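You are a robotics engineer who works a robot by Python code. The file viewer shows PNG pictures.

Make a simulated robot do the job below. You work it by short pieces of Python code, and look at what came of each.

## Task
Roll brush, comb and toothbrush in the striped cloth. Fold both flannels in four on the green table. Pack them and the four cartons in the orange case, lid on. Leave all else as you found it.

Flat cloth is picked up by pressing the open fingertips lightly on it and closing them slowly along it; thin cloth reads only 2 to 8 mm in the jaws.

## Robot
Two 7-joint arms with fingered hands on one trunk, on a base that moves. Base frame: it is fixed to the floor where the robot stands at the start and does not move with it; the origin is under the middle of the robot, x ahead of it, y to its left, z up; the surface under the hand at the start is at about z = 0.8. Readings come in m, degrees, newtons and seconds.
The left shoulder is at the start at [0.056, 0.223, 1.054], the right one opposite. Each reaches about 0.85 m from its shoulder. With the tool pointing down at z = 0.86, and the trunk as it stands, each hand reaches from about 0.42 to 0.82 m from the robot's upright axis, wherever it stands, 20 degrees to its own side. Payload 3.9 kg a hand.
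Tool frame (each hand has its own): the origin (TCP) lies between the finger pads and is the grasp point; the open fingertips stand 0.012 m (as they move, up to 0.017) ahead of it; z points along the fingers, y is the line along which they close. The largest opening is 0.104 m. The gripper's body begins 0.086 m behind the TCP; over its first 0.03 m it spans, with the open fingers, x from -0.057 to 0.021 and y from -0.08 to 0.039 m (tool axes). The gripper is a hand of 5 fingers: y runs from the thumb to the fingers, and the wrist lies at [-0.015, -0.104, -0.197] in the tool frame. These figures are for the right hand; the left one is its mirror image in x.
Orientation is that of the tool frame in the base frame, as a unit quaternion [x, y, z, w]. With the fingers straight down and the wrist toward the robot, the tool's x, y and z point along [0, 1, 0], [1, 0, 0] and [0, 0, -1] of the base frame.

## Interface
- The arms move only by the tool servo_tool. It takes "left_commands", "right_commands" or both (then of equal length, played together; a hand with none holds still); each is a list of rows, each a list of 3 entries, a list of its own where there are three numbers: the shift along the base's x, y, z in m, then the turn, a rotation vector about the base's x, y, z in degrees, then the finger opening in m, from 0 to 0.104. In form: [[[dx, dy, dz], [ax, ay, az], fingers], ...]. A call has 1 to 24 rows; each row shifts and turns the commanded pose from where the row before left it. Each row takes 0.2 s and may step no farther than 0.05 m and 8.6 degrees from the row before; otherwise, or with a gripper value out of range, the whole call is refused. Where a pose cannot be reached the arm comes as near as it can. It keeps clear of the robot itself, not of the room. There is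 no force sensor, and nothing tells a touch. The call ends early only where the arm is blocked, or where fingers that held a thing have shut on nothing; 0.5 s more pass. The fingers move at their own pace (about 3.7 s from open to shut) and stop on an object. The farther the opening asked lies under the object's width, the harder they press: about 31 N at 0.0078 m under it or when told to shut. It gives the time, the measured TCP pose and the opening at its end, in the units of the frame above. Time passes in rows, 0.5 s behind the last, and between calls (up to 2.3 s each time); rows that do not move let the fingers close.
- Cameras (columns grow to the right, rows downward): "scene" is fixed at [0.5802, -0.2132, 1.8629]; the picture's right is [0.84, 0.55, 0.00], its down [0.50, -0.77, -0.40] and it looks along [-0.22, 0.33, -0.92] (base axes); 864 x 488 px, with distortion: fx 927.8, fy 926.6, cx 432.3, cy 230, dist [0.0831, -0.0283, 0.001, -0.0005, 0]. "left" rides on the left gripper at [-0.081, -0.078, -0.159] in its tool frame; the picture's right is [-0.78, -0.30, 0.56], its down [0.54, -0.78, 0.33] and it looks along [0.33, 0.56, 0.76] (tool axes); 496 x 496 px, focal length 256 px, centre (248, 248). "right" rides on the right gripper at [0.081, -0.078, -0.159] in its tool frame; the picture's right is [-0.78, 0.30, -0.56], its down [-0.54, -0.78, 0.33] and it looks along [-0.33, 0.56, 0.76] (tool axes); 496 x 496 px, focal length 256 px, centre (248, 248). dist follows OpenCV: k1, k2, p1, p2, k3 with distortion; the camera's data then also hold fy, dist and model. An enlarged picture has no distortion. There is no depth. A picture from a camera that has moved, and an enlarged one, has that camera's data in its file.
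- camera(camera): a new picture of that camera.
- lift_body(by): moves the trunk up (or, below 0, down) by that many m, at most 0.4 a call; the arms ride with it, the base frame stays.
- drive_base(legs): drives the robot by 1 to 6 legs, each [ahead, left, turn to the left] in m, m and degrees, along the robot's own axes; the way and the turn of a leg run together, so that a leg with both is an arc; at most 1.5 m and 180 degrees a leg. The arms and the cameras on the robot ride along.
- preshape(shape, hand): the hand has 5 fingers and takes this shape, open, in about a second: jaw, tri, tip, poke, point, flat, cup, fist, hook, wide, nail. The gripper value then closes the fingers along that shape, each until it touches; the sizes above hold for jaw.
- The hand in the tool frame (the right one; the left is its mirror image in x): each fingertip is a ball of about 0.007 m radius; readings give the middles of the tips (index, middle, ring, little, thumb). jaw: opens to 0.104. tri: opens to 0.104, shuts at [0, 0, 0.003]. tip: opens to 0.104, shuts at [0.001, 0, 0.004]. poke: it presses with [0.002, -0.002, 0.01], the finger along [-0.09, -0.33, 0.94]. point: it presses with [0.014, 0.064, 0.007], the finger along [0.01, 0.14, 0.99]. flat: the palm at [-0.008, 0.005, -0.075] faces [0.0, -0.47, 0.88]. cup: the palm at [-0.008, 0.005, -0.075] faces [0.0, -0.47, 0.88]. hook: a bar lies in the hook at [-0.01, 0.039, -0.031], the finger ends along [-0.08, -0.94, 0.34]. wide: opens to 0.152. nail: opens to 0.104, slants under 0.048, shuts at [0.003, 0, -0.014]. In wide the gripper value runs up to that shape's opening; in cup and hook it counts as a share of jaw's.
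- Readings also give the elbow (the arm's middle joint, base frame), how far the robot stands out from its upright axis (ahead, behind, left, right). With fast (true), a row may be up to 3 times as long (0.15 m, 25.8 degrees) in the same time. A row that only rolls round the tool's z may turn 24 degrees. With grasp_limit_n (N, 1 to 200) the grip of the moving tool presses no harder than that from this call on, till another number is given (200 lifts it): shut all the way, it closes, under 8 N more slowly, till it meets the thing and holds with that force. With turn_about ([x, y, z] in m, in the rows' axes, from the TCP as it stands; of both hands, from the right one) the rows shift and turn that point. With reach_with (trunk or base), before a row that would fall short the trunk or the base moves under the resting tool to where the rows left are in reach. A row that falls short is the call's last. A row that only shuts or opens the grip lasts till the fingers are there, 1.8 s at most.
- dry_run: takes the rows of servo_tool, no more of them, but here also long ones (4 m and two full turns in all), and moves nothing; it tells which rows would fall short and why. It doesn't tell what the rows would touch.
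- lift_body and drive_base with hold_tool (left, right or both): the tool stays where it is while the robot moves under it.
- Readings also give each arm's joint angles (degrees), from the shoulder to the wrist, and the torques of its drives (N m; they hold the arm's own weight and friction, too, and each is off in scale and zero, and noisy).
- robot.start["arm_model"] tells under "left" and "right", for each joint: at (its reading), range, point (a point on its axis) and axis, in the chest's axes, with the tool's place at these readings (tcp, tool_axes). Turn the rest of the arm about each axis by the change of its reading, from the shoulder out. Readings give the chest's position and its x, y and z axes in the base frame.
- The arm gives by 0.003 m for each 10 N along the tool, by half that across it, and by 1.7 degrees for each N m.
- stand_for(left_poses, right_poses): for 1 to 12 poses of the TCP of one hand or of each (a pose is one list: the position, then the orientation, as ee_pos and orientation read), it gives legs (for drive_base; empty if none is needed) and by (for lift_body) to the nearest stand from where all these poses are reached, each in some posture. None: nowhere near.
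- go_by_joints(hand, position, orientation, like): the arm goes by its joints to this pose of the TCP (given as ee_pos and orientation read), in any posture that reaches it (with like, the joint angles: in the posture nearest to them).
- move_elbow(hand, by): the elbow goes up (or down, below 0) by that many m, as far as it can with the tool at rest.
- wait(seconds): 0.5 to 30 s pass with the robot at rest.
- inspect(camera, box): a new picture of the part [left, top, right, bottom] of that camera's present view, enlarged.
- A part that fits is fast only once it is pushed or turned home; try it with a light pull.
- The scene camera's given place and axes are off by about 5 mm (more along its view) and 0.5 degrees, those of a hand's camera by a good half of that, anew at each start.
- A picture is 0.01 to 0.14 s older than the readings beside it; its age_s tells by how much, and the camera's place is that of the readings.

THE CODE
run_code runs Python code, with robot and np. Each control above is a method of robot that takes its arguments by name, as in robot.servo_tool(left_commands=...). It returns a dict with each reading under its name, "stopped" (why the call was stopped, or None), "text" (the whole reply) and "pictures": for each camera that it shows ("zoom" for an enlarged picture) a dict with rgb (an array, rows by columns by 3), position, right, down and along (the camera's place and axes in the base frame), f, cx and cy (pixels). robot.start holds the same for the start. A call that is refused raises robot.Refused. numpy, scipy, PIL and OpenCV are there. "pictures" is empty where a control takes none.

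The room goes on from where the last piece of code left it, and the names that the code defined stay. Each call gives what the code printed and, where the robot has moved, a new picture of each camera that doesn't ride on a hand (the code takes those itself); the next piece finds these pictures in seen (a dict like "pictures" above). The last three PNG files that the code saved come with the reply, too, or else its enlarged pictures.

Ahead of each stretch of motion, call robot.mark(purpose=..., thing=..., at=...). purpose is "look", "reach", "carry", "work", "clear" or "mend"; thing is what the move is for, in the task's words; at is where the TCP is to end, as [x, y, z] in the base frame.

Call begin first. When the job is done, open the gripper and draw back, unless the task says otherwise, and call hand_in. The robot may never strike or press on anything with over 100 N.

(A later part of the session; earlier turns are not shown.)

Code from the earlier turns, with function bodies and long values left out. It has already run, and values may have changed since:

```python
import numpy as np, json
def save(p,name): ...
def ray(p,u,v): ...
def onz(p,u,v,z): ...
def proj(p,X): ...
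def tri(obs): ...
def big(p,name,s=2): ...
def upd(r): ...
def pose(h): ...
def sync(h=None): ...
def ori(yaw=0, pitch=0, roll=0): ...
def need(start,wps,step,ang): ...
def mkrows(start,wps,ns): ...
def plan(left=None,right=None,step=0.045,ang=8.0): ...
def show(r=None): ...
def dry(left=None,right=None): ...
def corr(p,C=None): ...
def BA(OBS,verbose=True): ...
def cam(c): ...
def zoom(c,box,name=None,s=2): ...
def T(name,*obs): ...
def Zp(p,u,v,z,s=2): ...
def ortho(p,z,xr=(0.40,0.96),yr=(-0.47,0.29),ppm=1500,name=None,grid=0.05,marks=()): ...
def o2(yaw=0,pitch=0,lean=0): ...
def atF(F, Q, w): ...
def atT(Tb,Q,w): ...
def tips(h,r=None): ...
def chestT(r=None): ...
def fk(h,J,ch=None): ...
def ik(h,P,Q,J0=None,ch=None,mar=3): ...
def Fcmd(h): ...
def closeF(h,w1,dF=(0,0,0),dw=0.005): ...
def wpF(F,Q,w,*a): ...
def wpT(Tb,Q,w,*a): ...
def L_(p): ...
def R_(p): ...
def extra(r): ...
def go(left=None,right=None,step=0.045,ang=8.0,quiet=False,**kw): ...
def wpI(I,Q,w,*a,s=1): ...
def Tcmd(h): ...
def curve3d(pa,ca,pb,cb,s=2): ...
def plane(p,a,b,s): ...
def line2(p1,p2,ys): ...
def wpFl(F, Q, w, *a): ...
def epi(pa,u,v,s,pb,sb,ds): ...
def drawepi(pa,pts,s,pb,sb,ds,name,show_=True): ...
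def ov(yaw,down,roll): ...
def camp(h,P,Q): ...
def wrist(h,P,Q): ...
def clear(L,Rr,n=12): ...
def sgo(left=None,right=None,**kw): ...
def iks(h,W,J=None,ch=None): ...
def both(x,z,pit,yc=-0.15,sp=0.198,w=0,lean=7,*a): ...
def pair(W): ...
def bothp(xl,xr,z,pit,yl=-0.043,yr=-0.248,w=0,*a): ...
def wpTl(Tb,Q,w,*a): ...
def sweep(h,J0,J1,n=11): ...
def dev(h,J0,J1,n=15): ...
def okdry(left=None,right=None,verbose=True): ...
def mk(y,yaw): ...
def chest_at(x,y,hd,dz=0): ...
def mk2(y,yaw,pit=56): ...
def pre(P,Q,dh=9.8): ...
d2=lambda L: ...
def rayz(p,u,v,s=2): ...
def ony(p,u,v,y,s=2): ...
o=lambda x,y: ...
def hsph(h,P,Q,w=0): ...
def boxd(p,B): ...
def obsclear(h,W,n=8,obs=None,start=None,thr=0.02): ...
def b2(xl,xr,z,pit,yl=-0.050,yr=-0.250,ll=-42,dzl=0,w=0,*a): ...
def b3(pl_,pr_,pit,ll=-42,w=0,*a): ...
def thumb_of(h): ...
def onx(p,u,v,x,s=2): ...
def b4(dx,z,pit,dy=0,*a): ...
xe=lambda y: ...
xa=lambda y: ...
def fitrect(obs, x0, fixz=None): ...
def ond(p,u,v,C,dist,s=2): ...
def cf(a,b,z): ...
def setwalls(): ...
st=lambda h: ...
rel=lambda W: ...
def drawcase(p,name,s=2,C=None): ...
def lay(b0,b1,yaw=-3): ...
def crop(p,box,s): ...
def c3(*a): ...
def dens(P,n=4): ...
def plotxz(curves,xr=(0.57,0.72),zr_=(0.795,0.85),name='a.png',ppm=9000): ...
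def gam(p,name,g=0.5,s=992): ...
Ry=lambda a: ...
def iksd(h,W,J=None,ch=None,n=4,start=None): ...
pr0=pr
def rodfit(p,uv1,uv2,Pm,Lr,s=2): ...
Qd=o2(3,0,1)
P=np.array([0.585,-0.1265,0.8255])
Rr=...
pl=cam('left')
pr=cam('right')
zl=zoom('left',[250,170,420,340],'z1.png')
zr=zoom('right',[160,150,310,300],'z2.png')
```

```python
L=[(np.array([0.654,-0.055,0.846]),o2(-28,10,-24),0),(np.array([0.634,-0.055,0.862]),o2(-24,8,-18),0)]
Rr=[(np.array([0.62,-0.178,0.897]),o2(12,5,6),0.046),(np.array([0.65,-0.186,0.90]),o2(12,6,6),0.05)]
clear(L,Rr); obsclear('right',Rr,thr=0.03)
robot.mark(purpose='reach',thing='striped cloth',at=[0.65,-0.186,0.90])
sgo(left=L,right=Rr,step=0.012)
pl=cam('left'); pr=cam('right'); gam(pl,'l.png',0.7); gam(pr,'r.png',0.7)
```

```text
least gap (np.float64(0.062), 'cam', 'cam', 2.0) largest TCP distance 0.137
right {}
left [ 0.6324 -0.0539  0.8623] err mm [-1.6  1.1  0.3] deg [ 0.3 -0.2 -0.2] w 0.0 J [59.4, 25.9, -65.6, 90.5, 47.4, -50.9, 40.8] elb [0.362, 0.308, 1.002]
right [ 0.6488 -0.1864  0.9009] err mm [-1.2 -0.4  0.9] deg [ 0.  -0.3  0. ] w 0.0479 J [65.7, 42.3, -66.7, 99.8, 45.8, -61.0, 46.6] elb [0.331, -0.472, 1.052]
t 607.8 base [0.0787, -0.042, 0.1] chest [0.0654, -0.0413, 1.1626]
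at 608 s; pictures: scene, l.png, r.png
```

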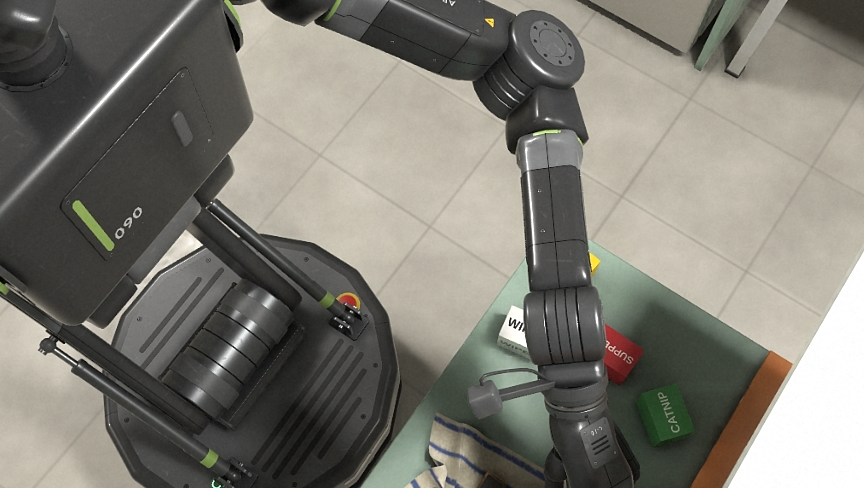

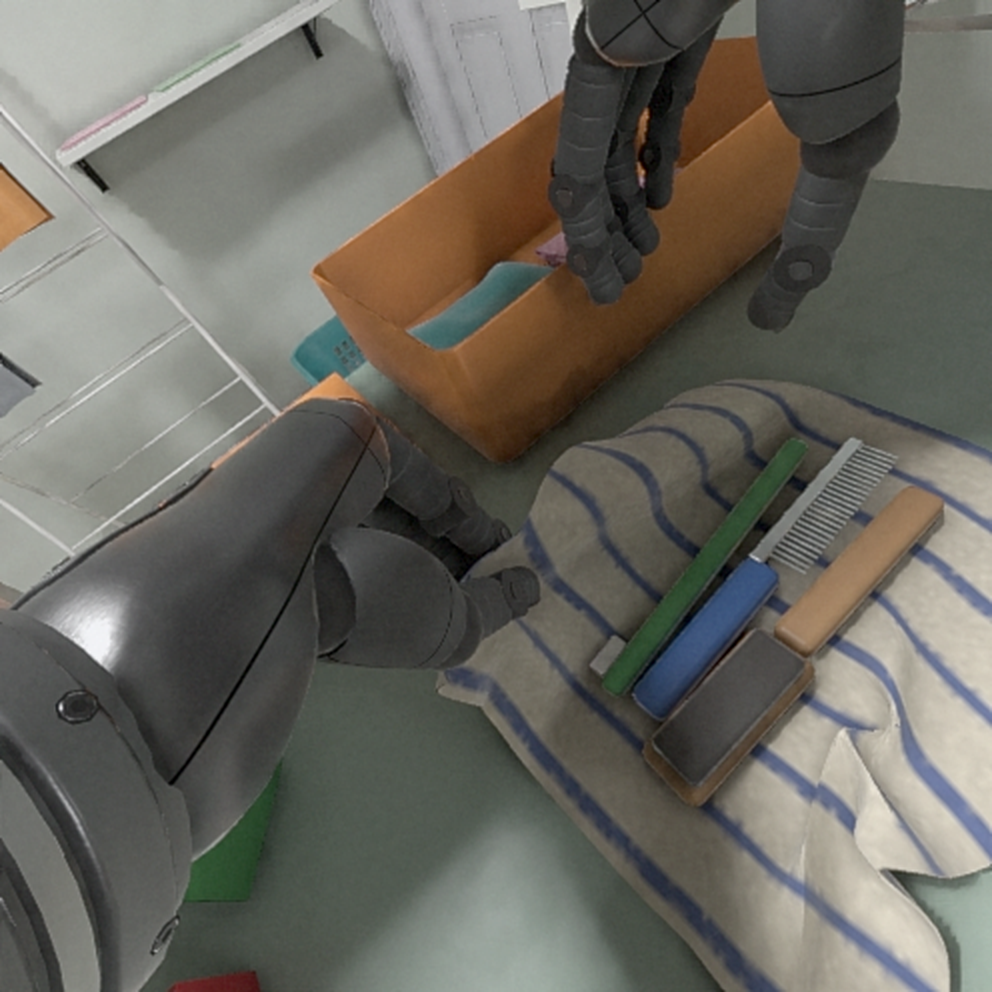

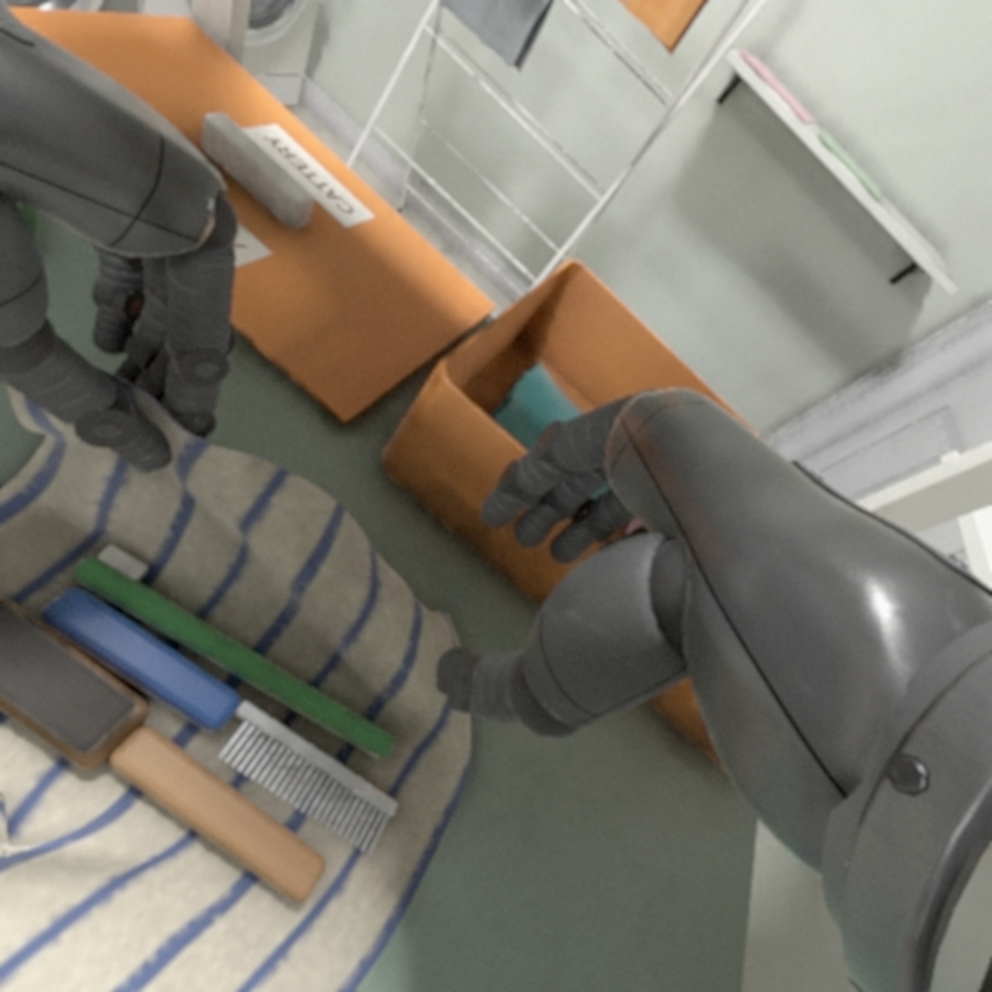

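```python
zl=zoom('left',[250,170,420,340],'z1.png'); gam(zl,'z1.png',0.6)
zr=zoom('right',[90,220,260,390],'z2.png'); gam(zr,'z2.png',0.6)
```

```text
at 608 s; pictures: z1.png, z2.png
```

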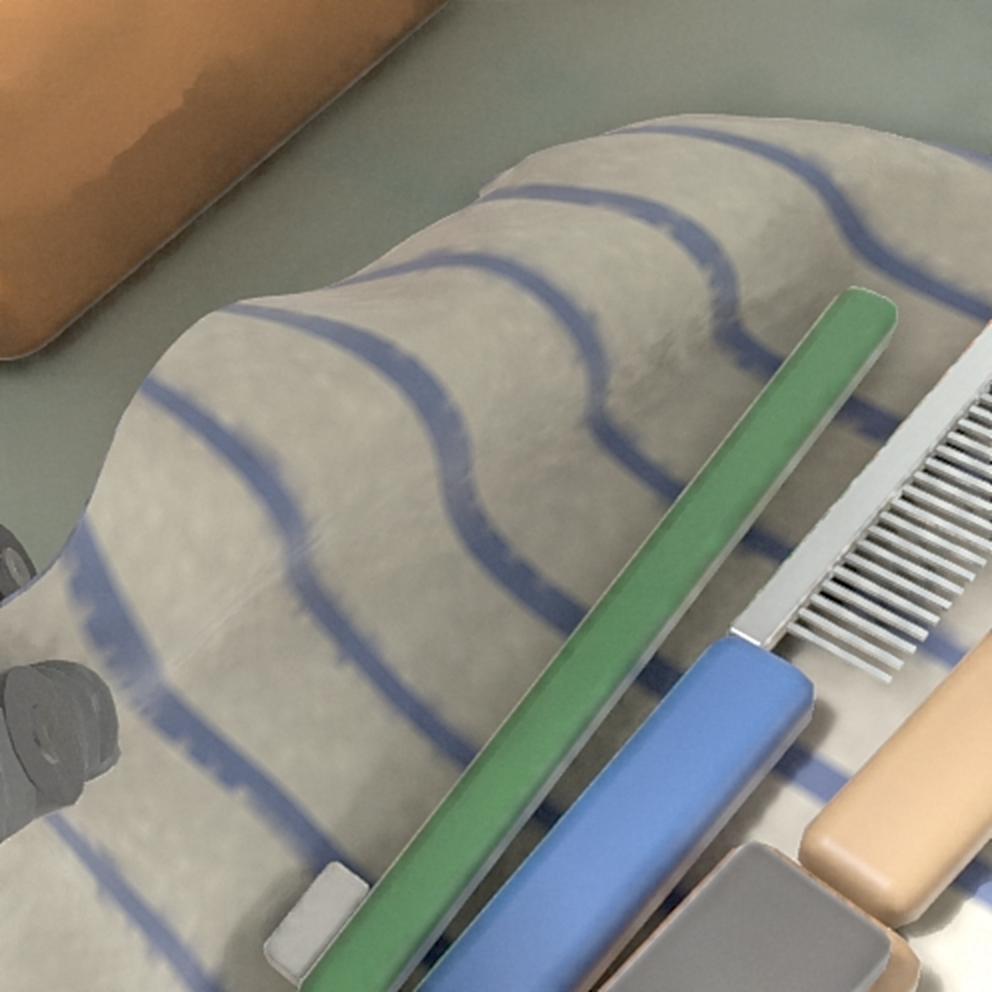

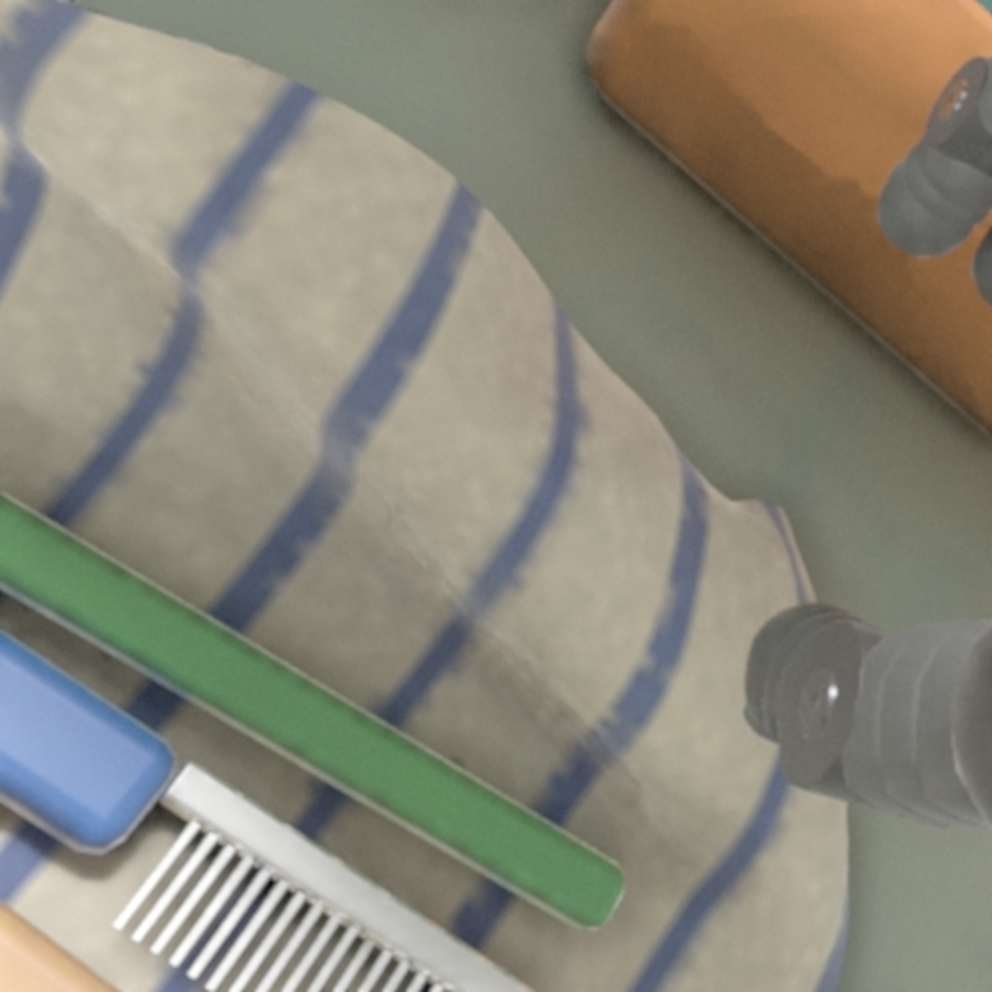

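```python
T('s4',(zl,148,383,2),(zr,305,88,2))
T('s5',(zl,225,305,2),(zr,468,190,2))
T('s6',(zl,335,285,2),(zr,560,310,2))
T('s7',(zl,478,198,2),(zr,690,462,2))
T('tb end',(zl,875,295,2),(zr,612,895,2))
S6l=[(335,285),(400,268),(460,258),(520,275),(575,315),(597,365),(597,415),(630,460),(675,490)]
S6r=[(560,310),(568,400),(555,470),(520,540),(470,615),(430,675),(395,720)]
S7l=[(478,198),(550,192),(630,205),(690,235),(720,280),(728,330),(770,365)]
S7r=[(690,462),(692,540),(675,620),(640,700),(595,755),(550,820)]
for a,b in ((S6l,S6r),(S7l,S7r)):
    try: print(np.round(c3(zl,a,zr,dens(b)),4))
    except Exception as e: print(e)
```

```text
s4 [ 0.6478 -0.0997  0.8764] [[0.9, 0.5], [0.5, -1.0]]
s5 [ 0.6596 -0.1226  0.8625] [[1.1, 0.6], [0.6, -1.2]]
s6 [ 0.6621 -0.1442  0.8455] [[-1.9, -1.1], [-1.0, 2.0]]
s7 [ 0.6598 -0.176   0.8381] [[-1.0, -0.5], [-0.5, 1.1]]
tb end [ 0.6079 -0.2077  0.8138] [[0.6, 0.2], [0.3, -0.6]]
[[ 0.6626 -0.1452  0.8438]
 [ 0.6535 -0.1513  0.8474]
 [ 0.6449 -0.1557  0.8505]
 [ 0.6369 -0.1594  0.8478]
 [ 0.6291 -0.1615  0.8413]
 [ 0.6266 -0.1628  0.8294]
 [ 0.6283 -0.1643  0.8133]
 [ 0.6232 -0.1657  0.803 ]
 [ 0.6148 -0.1659  0.8009]]
[[ 0.6599 -0.1766  0.8373]
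 [ 0.6504 -0.183   0.8379]
 [ 0.6391 -0.1882  0.836 ]
 [ 0.6301 -0.1911  0.8312]
 [ 0.6258 -0.1929  0.8211]
 [ 0.6253 -0.1952  0.8062]
 [ 0.6177 -0.1958  0.8012]]
at 608 s; pictures: none, as the robot has not moved
```

```python
Qe=o2(10,-8,4)
W1=[wpF([0.690,-0.160,0.872],o2(10,-3,5),0.066,0.03,4),wpF([0.687,-0.158,0.829],Qe,0.068,0.012)]
for w in W1: print(w[0].round(4),'thumb',(w[0]+w[1].apply([0,-w[2]/2-0.007,0.003])).round(4))
clear(None,W1); obsclear('right',W1,thr=0.03); print(okdry(None,W1))
```

```text
[ 0.6509 -0.1672  0.8781] thumb [ 0.6114 -0.1739  0.8772]
[ 0.6476 -0.1652  0.8387] thumb [ 0.6072 -0.1721  0.8414]
least gap (np.float64(0.037), 'cam', 'cam', 1.73) largest TCP distance 0.135
right {'table': (0.0217, 't_m', np.float64(2.0)), 'nearwall': (0.0112, 'lit', np.float64(2.0))}
True
at 608 s; pictures: scene
```

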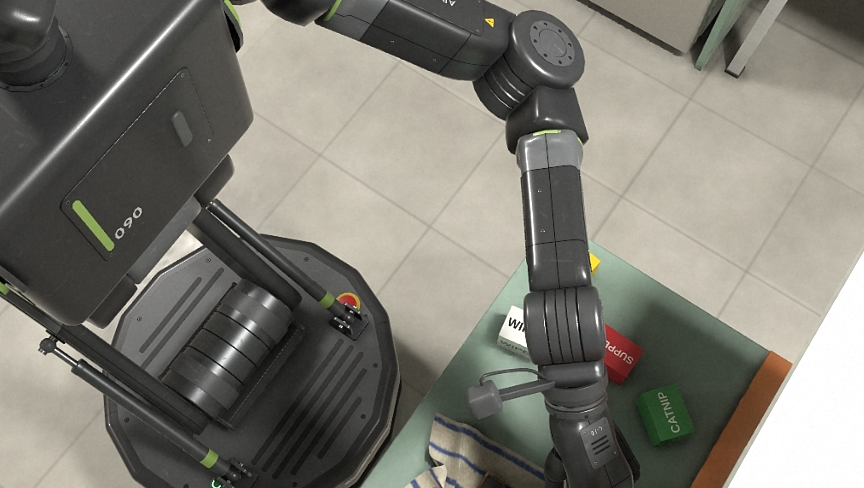

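```python
robot.mark(purpose='reach',thing='striped cloth',at=[0.632,-0.168,0.845])
W2=[wpF([0.666,-0.160,0.829],Qe,0.06,0.01),wpF([0.657,-0.162,0.840],Qe,0.054,0.008)]
go(right=W1+W2,step=0.02)
pl=cam('left'); pr=cam('right')
zl=zoom('left',[250,150,430,330],'z1.png'); gam(zl,'z1.png',0.6)
zr=zoom('right',[150,200,330,380],'z2.png'); gam(zr,'z2.png',0.6)
```

```text
left [ 0.6321 -0.0539  0.8622] err mm [-1.9  1.1  0.2] deg [ 0.3 -0.1 -0.2] w 0.0 J [59.3, 25.9, -65.7, 90.4, 47.6, -50.7, 40.5] elb [0.362, 0.308, 1.002]
right [ 0.6228 -0.1681  0.8485] err mm [-1.6 -0.1 -0.2] deg [ 0.2 -0.1  0.1] w 0.0517 J [66.3, 35.4, -70.7, 92.9, 51.0, -70.4, 46.9] elb [0.353, -0.439, 1.044]
t 610.8 base [0.0787, -0.042, 0.1] chest [0.0651, -0.0409, 1.1632]
at 611 s; pictures: scene, z1.png, z2.png
```

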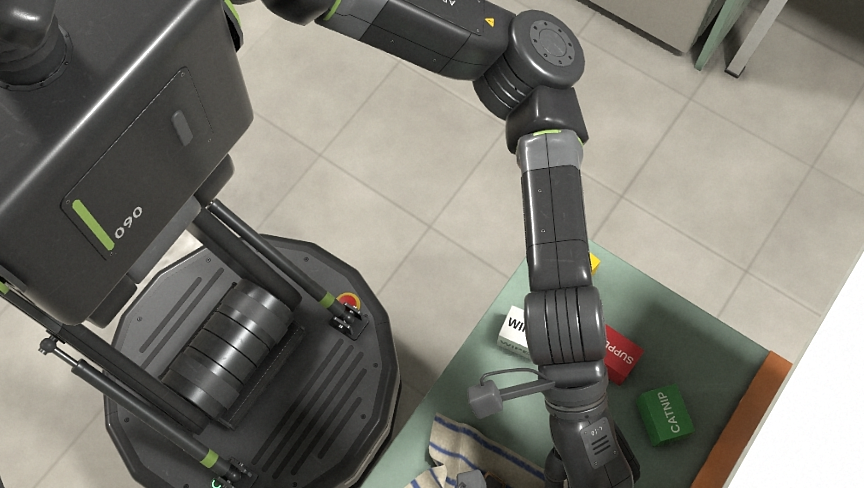

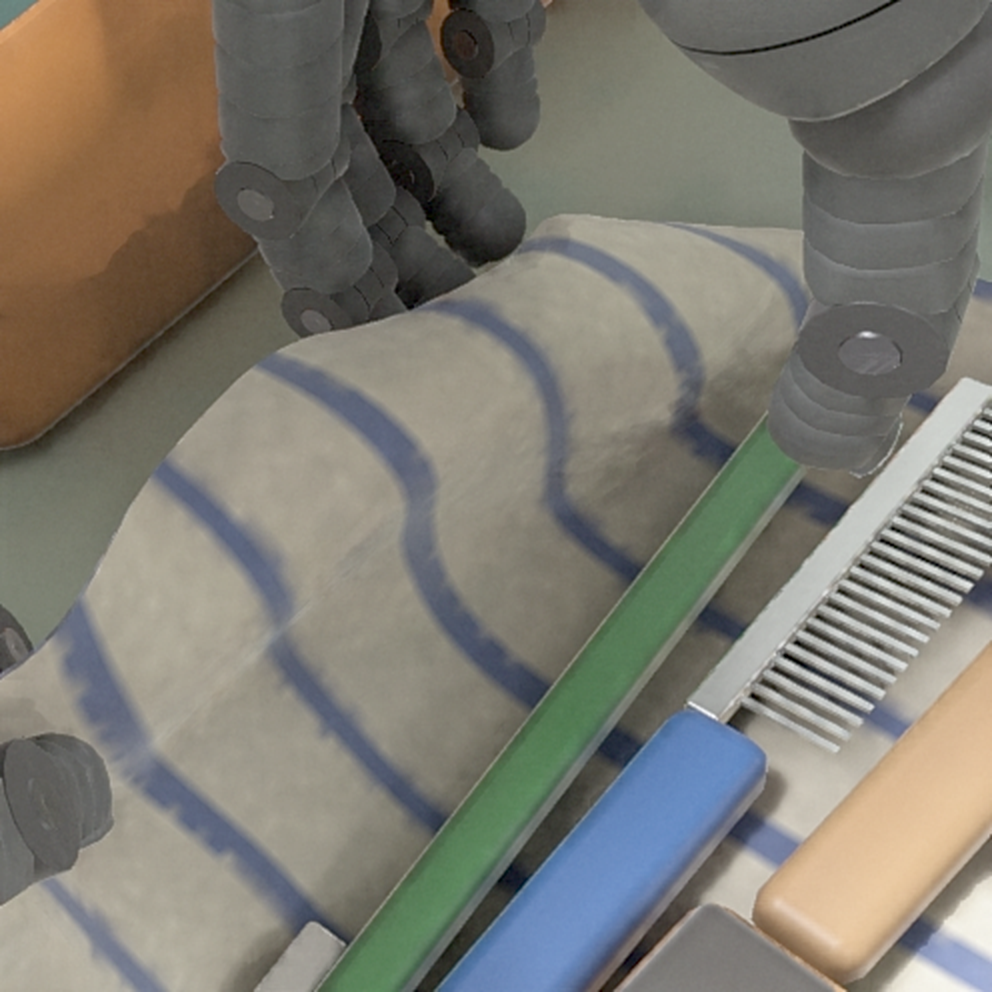

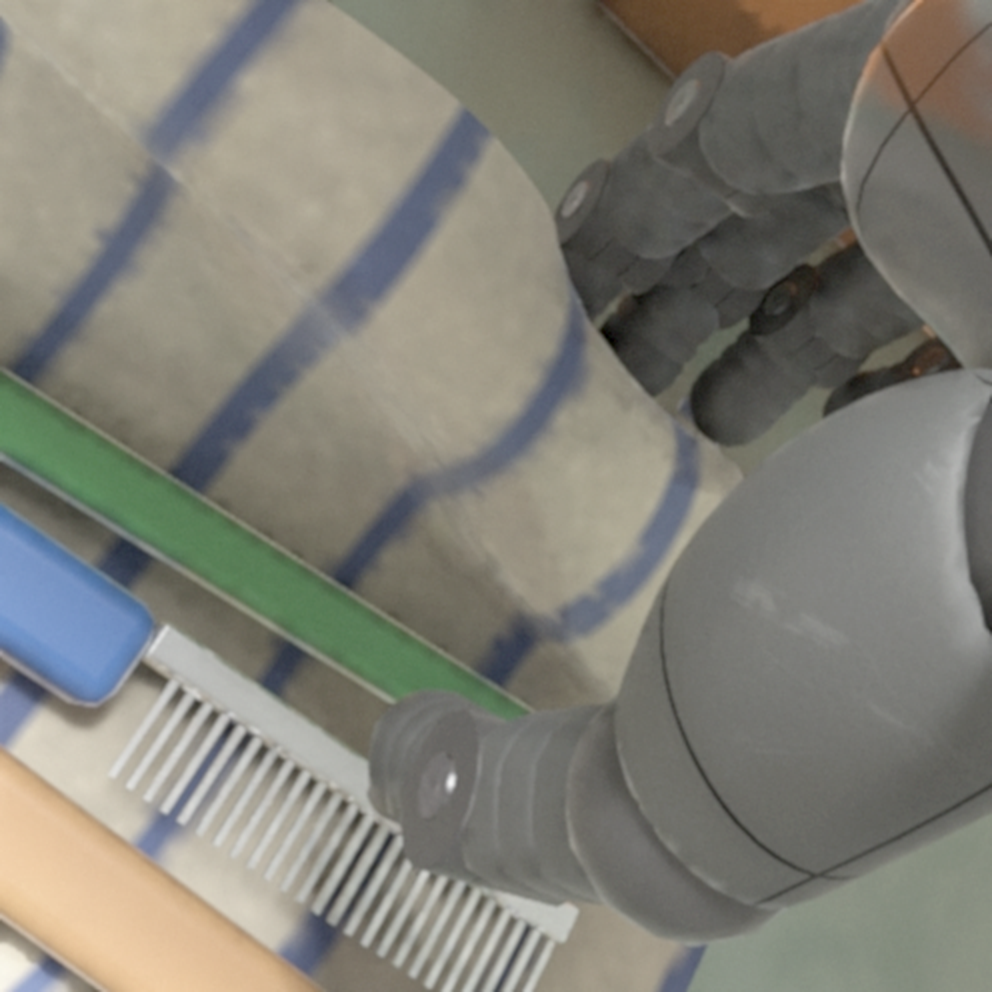

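```python
S5l=[(262,362),(330,395),(385,440),(418,490),(418,540),(445,605),(490,655),(535,690)]
S5r=[(478,120),(440,180),(395,245),(340,305),(290,350),(240,415),(185,478)]
S6l=[(430,303),(480,315),(520,348),(550,395),(557,450),(555,505),(590,545),(630,575)]
S6r=[(578,295),(572,350),(545,410),(500,455),(460,480),(420,492),(380,535),(340,582)]
S7l=[(525,250),(560,243),(610,265),(660,310),(688,365),(686,420),(725,450)]
S7r=[(683,410),(686,470),(672,525),(640,570),(590,610),(545,632),(520,640),(487,680)]
for a,b in ((S5l,S5r),(S6l,S6r),(S7l,S7r)):
    try: print(np.round(c3(zl,a,zr,dens(b)),4))
    except Exception as e: print(e)
print(tips('right'))
```

```text
[[ 0.6538 -0.1292  0.8681]
 [ 0.6415 -0.1304  0.867 ]
 [ 0.6326 -0.1312  0.8614]
 [ 0.6282 -0.1317  0.8519]
 [ 0.6319 -0.1333  0.834 ]
 [ 0.6295 -0.1344  0.8155]
 [ 0.6221 -0.1357  0.8048]
 [ 0.6127 -0.1353  0.8032]]
[[ 0.6449 -0.1563  0.8615]
 [ 0.6383 -0.1597  0.8593]
 [ 0.6334 -0.1623  0.8521]
 [ 0.6288 -0.163   0.8429]
 [ 0.6303 -0.1658  0.8248]
 [ 0.6331 -0.168   0.8044]
 [ 0.6251 -0.167   0.7995]
 [ 0.6165 -0.1663  0.798 ]]
[[ 0.6498 -0.1846  0.8466]
 [ 0.6441 -0.1864  0.8493]
 [ 0.6386 -0.1918  0.8422]
 [ 0.6296 -0.1926  0.8353]
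 [ 0.6245 -0.1932  0.8239]
 [ 0.6299 -0.2023  0.7964]
 [ 0.6175 -0.1949  0.8034]]
[[ 0.653  -0.1565  0.8413]
 [ 0.6577 -0.1726  0.8387]
 [ 0.6574 -0.1893  0.8422]
 [ 0.6651 -0.2039  0.8534]
 [ 0.5908 -0.1738  0.85  ]]
at 611 s; pictures: none, as the robot has not moved
```

```python
W3=[wpF([0.649,-0.162,0.848],Qe,0.042,0.006),wpF([0.642,-0.163,0.854],Qe,0.026,0.005,3)]
robot.mark(purpose='reach',thing='striped cloth',at=W3[-1][0].round(3).tolist())
go(right=W3,step=0.02)
pl=cam('left'); pr=cam('right')
zl=zoom('left',[250,150,430,330],'z1.png'); gam(zl,'z1.png',0.6)
zr=zoom('right',[150,200,330,380],'z2.png'); gam(zr,'z2.png',0.6)
```

```text
left [ 0.6322 -0.054   0.8623] err mm [-1.8  1.   0.3] deg [ 0.3 -0.1 -0.2] w 0.0 J [59.3, 25.9, -65.7, 90.4, 47.6, -50.8, 40.6] elb [0.362, 0.308, 1.002]
right [ 0.6218 -0.1668  0.8606] err mm [-1.3 -0.2 -0.1] deg [ 0.1 -0.  -0. ] w 0.0283 J [67.3, 35.5, -70.2, 93.8, 51.7, -72.0, 47.1] elb [0.355, -0.44, 1.049]
t 612.5 base [0.0787, -0.042, 0.1] chest [0.0652, -0.0409, 1.1632]
at 613 s; pictures: scene, z1.png, z2.png
```

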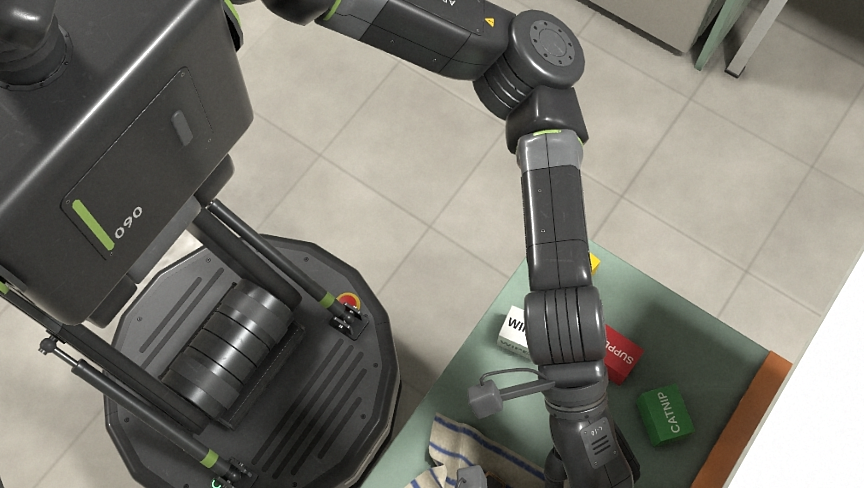

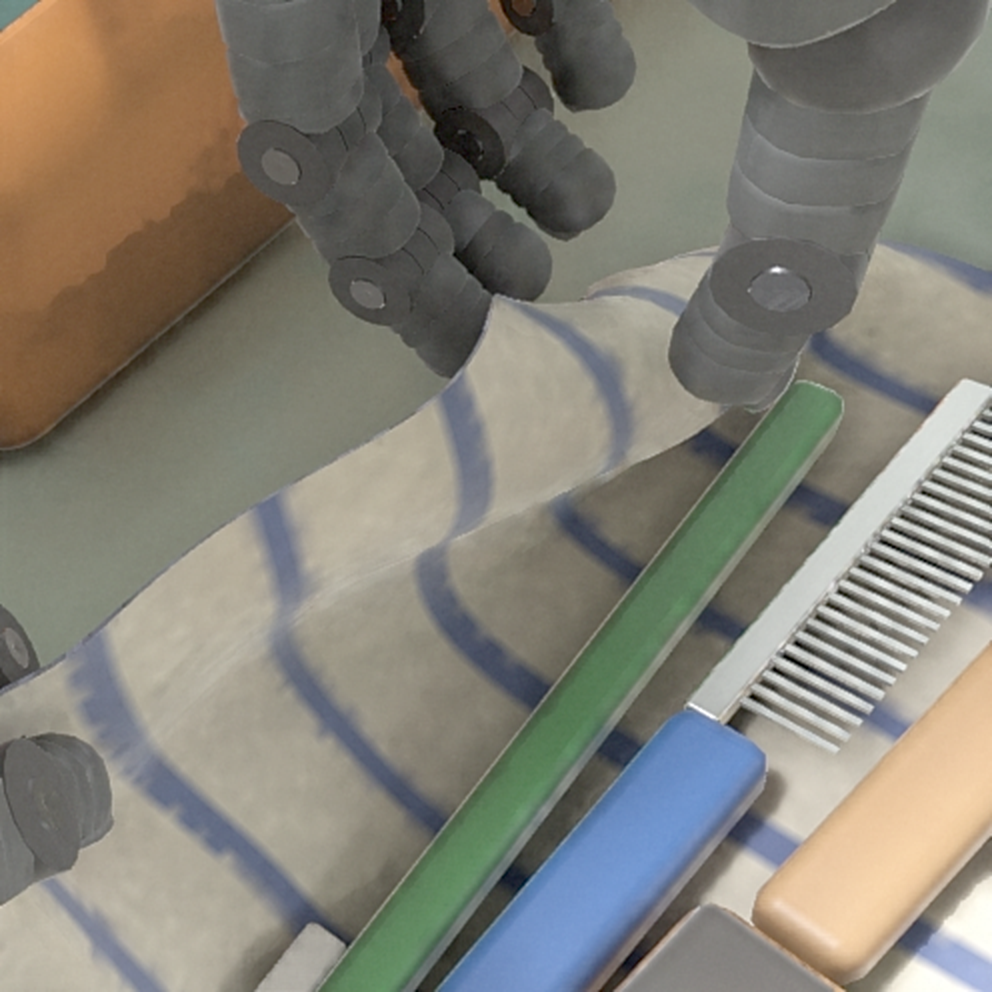

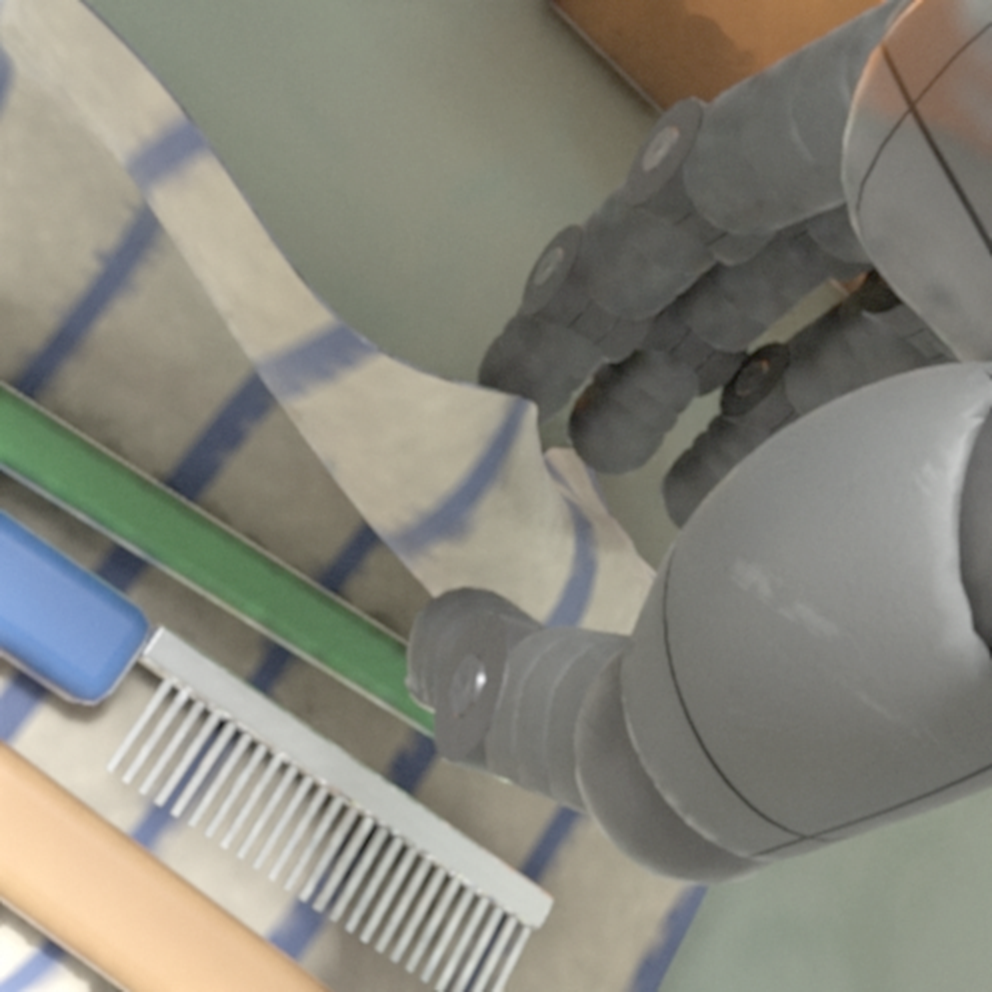

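```python
T('s4',(zl,270,498,2),(zr,197,128,2))
T('s5',(zl,452,385,2),(zr,355,335,2))
T('s6',(zl,503,298,2),(zr,523,400,2))
T('s7',(zl,590,294,2),(zr,550,452,2))
T('crease5',(zl,465,530,2),(zr,272,385,2))
T('crease6',(zl,612,470,2),(zr,402,548,2))
print(tips('right'))
```

```text
s4 [ 0.6234 -0.1028  0.8852] [[-0.1, -0.1], [-0.0, 0.1]]
s5 [ 0.6178 -0.1313  0.8827] [[1.1, 0.3], [0.4, -1.2]]
s6 [ 0.6304 -0.156   0.8705] [[-0.2, -0.1], [-0.1, 0.3]]
s7 [ 0.6254 -0.1645  0.8677] [[-10.1, -3.4], [-4.0, 10.6]]
crease5 [ 0.6181 -0.1309  0.8503] [[2.6, 0.7], [0.8, -2.7]]
crease6 [ 0.6177 -0.1644  0.8296] [[2.1, 0.4], [0.5, -2.1]]
[[ 0.6391 -0.1575  0.8544]
 [ 0.6444 -0.1744  0.8533]
 [ 0.644  -0.1906  0.8557]
 [ 0.6501 -0.2051  0.8667]
 [ 0.6013 -0.17    0.8598]]
at 613 s; pictures: none, as the robot has not moved
```

```python
Qe=o2(10,-5,5)
P=np.array([0.6265,-0.160,0.8535])
robot.mark(purpose='reach',thing='striped cloth',at=P.tolist())
go(right=[(P+[-0.002,-0.002,0.002],Qe,0.014,0.02,3),(P,Qe,0.0,0.02,3),(P,Qe,0.0,0.02,2)],grasp_limit_n=15)
pl=cam('left'); pr=cam('right')
zl=zoom('left',[250,150,430,330],'z1.png'); gam(zl,'z1.png',0.6)
zr=zoom('right',[150,200,330,380],'z2.png'); gam(zr,'z2.png',0.6)
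```

```text
left [ 0.6322 -0.054   0.8623] err mm [-1.8  1.   0.3] deg [ 0.3 -0.1 -0.2] w 0.0 J [59.3, 25.9, -65.7, 90.4, 47.6, -50.7, 40.6] elb [0.362, 0.308, 1.002]
right [ 0.626  -0.1605  0.8535] err mm [-0.5 -0.5  0. ] deg [0.2 0.  0.1] w 0.0 J [65.5, 35.7, -70.0, 94.4, 48.8, -68.6, 48.4] elb [0.351, -0.441, 1.041]
t 615.0 base [0.0787, -0.042, 0.1] chest [0.0652, -0.0409, 1.1632]
at 616 s; pictures: scene, z1.png, z2.png
```

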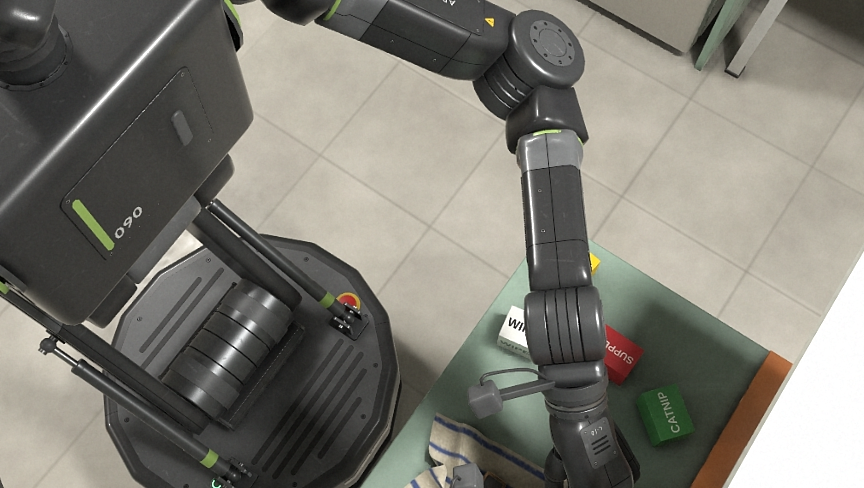

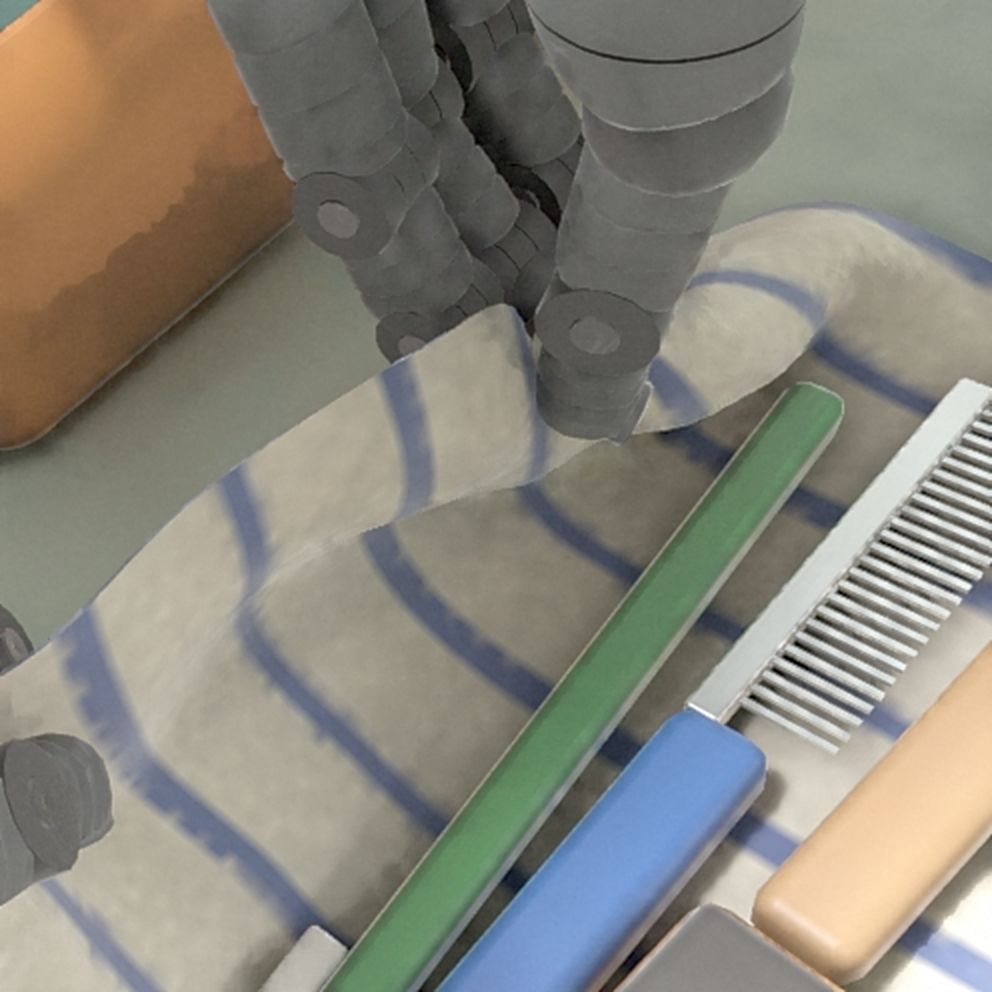

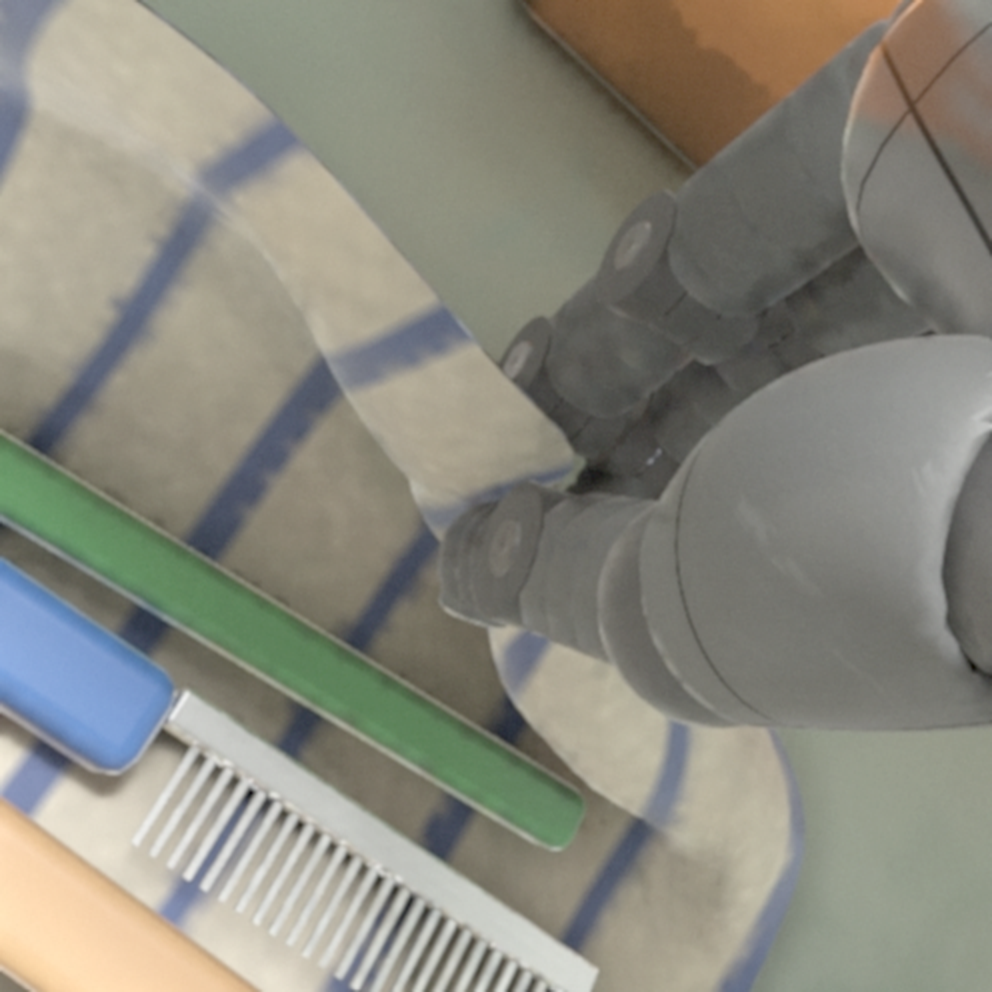

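```python
L=[(np.array([0.620,-0.056,0.868]),o2(-22,14,-18),0),(np.array([0.598,-0.056,0.868]),o2(-18,24,-18),0)]
Rr=[(np.array([0.622,-0.160,0.866]),o2(6,6,4),0),(np.array([0.602,-0.160,0.868]),o2(2,20,2),0)]
clear(L,Rr); print(okdry(L,Rr))
robot.mark(purpose='work',thing='striped cloth',at=[0.602,-0.160,0.868])
sgo(left=L,right=Rr,step=0.01,grasp_limit_n=15)
pl=cam('left'); pr=cam('right'); gam(pl,'l.png',0.7); gam(pr,'r.png',0.7)
```

```text
least gap (np.float64(0.006), 'cam', 'cam', 2.0) largest TCP distance 0.105
True
left [ 0.5965 -0.0545  0.8686] err mm [-1.5  1.5  0.6] deg [ 0.3 -0.2 -0.3] w 0.0 J [44.9, 29.9, -61.4, 107.2, 14.7, -46.8, 58.9] elb [0.308, 0.33, 0.95]
right [ 0.6008 -0.1606  0.8681] err mm [-1.2 -0.6  0.1] deg [-0.  -0.4  0. ] w 0.0 J [54.0, 40.6, -71.5, 115.6, 7.1, -71.7, 74.1] elb [0.309, -0.463, 1.003]
t 617.1 base [0.0787, -0.042, 0.1] chest [0.0643, -0.0409, 1.1626]
at 617 s; pictures: scene, l.png, r.png
```

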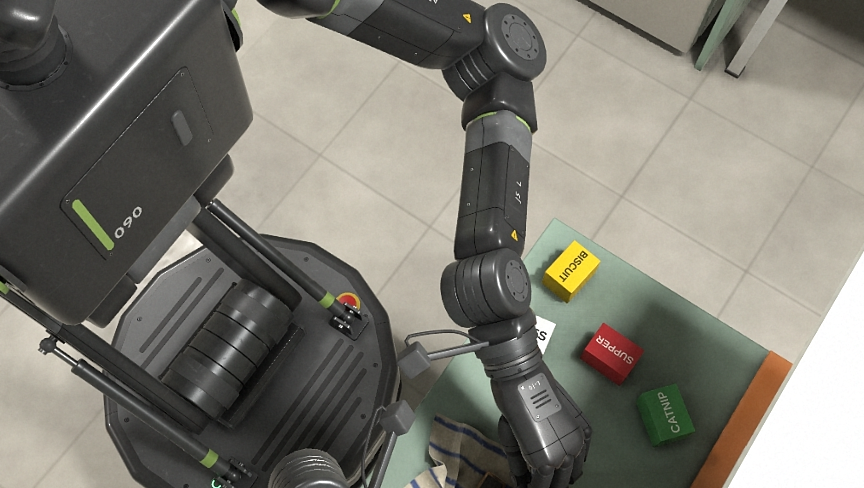

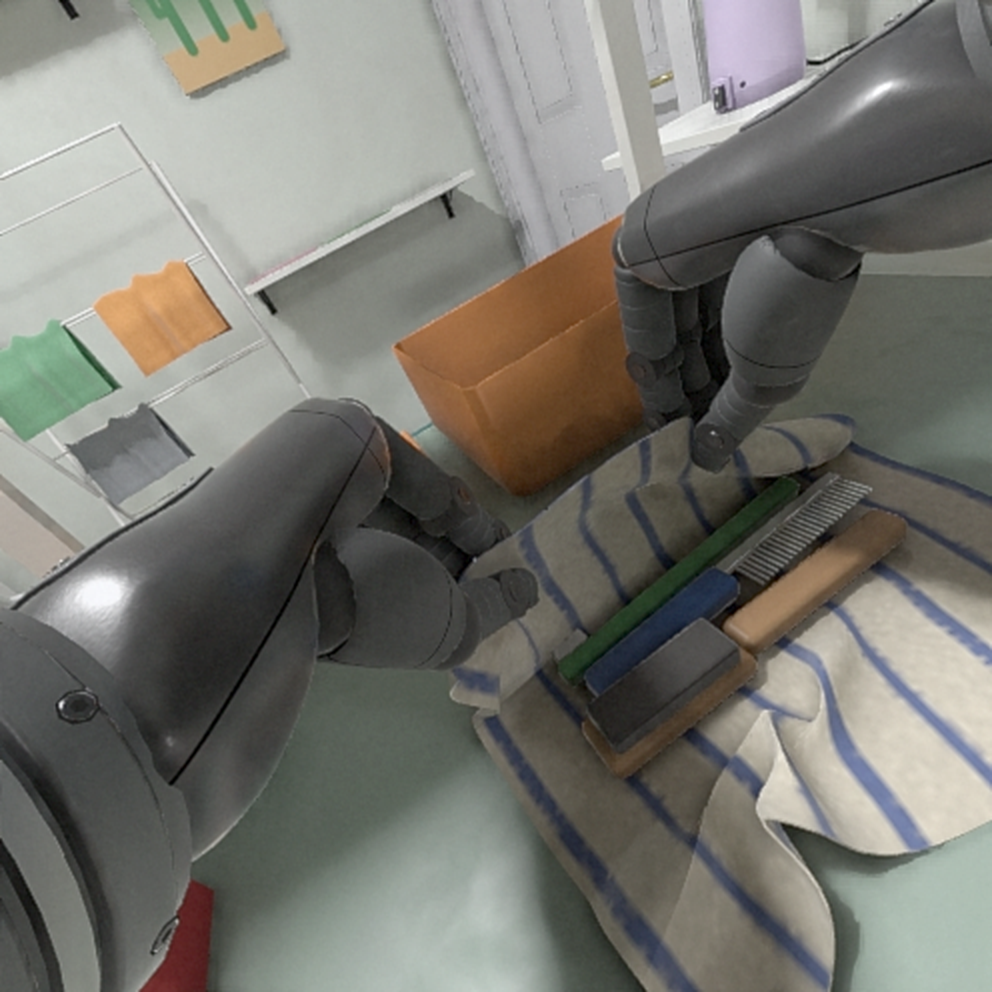

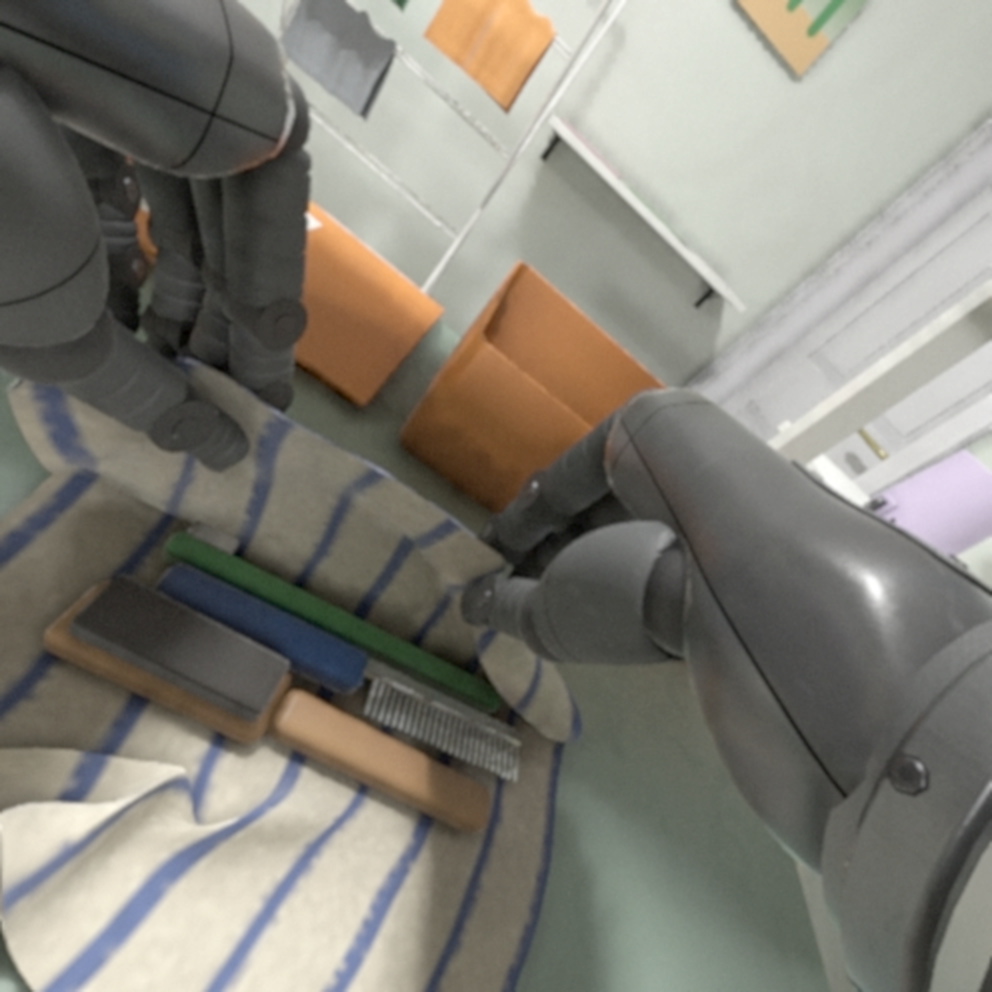

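```python
zl=zoom('left',[300,170,450,320],'z1.png'); gam(zl,'z1.png',0.6)
zr=zoom('right',[180,250,330,400],'z2.png'); gam(zr,'z2.png',0.6)
```

```text
at 617 s; pictures: z1.png, z2.png
```

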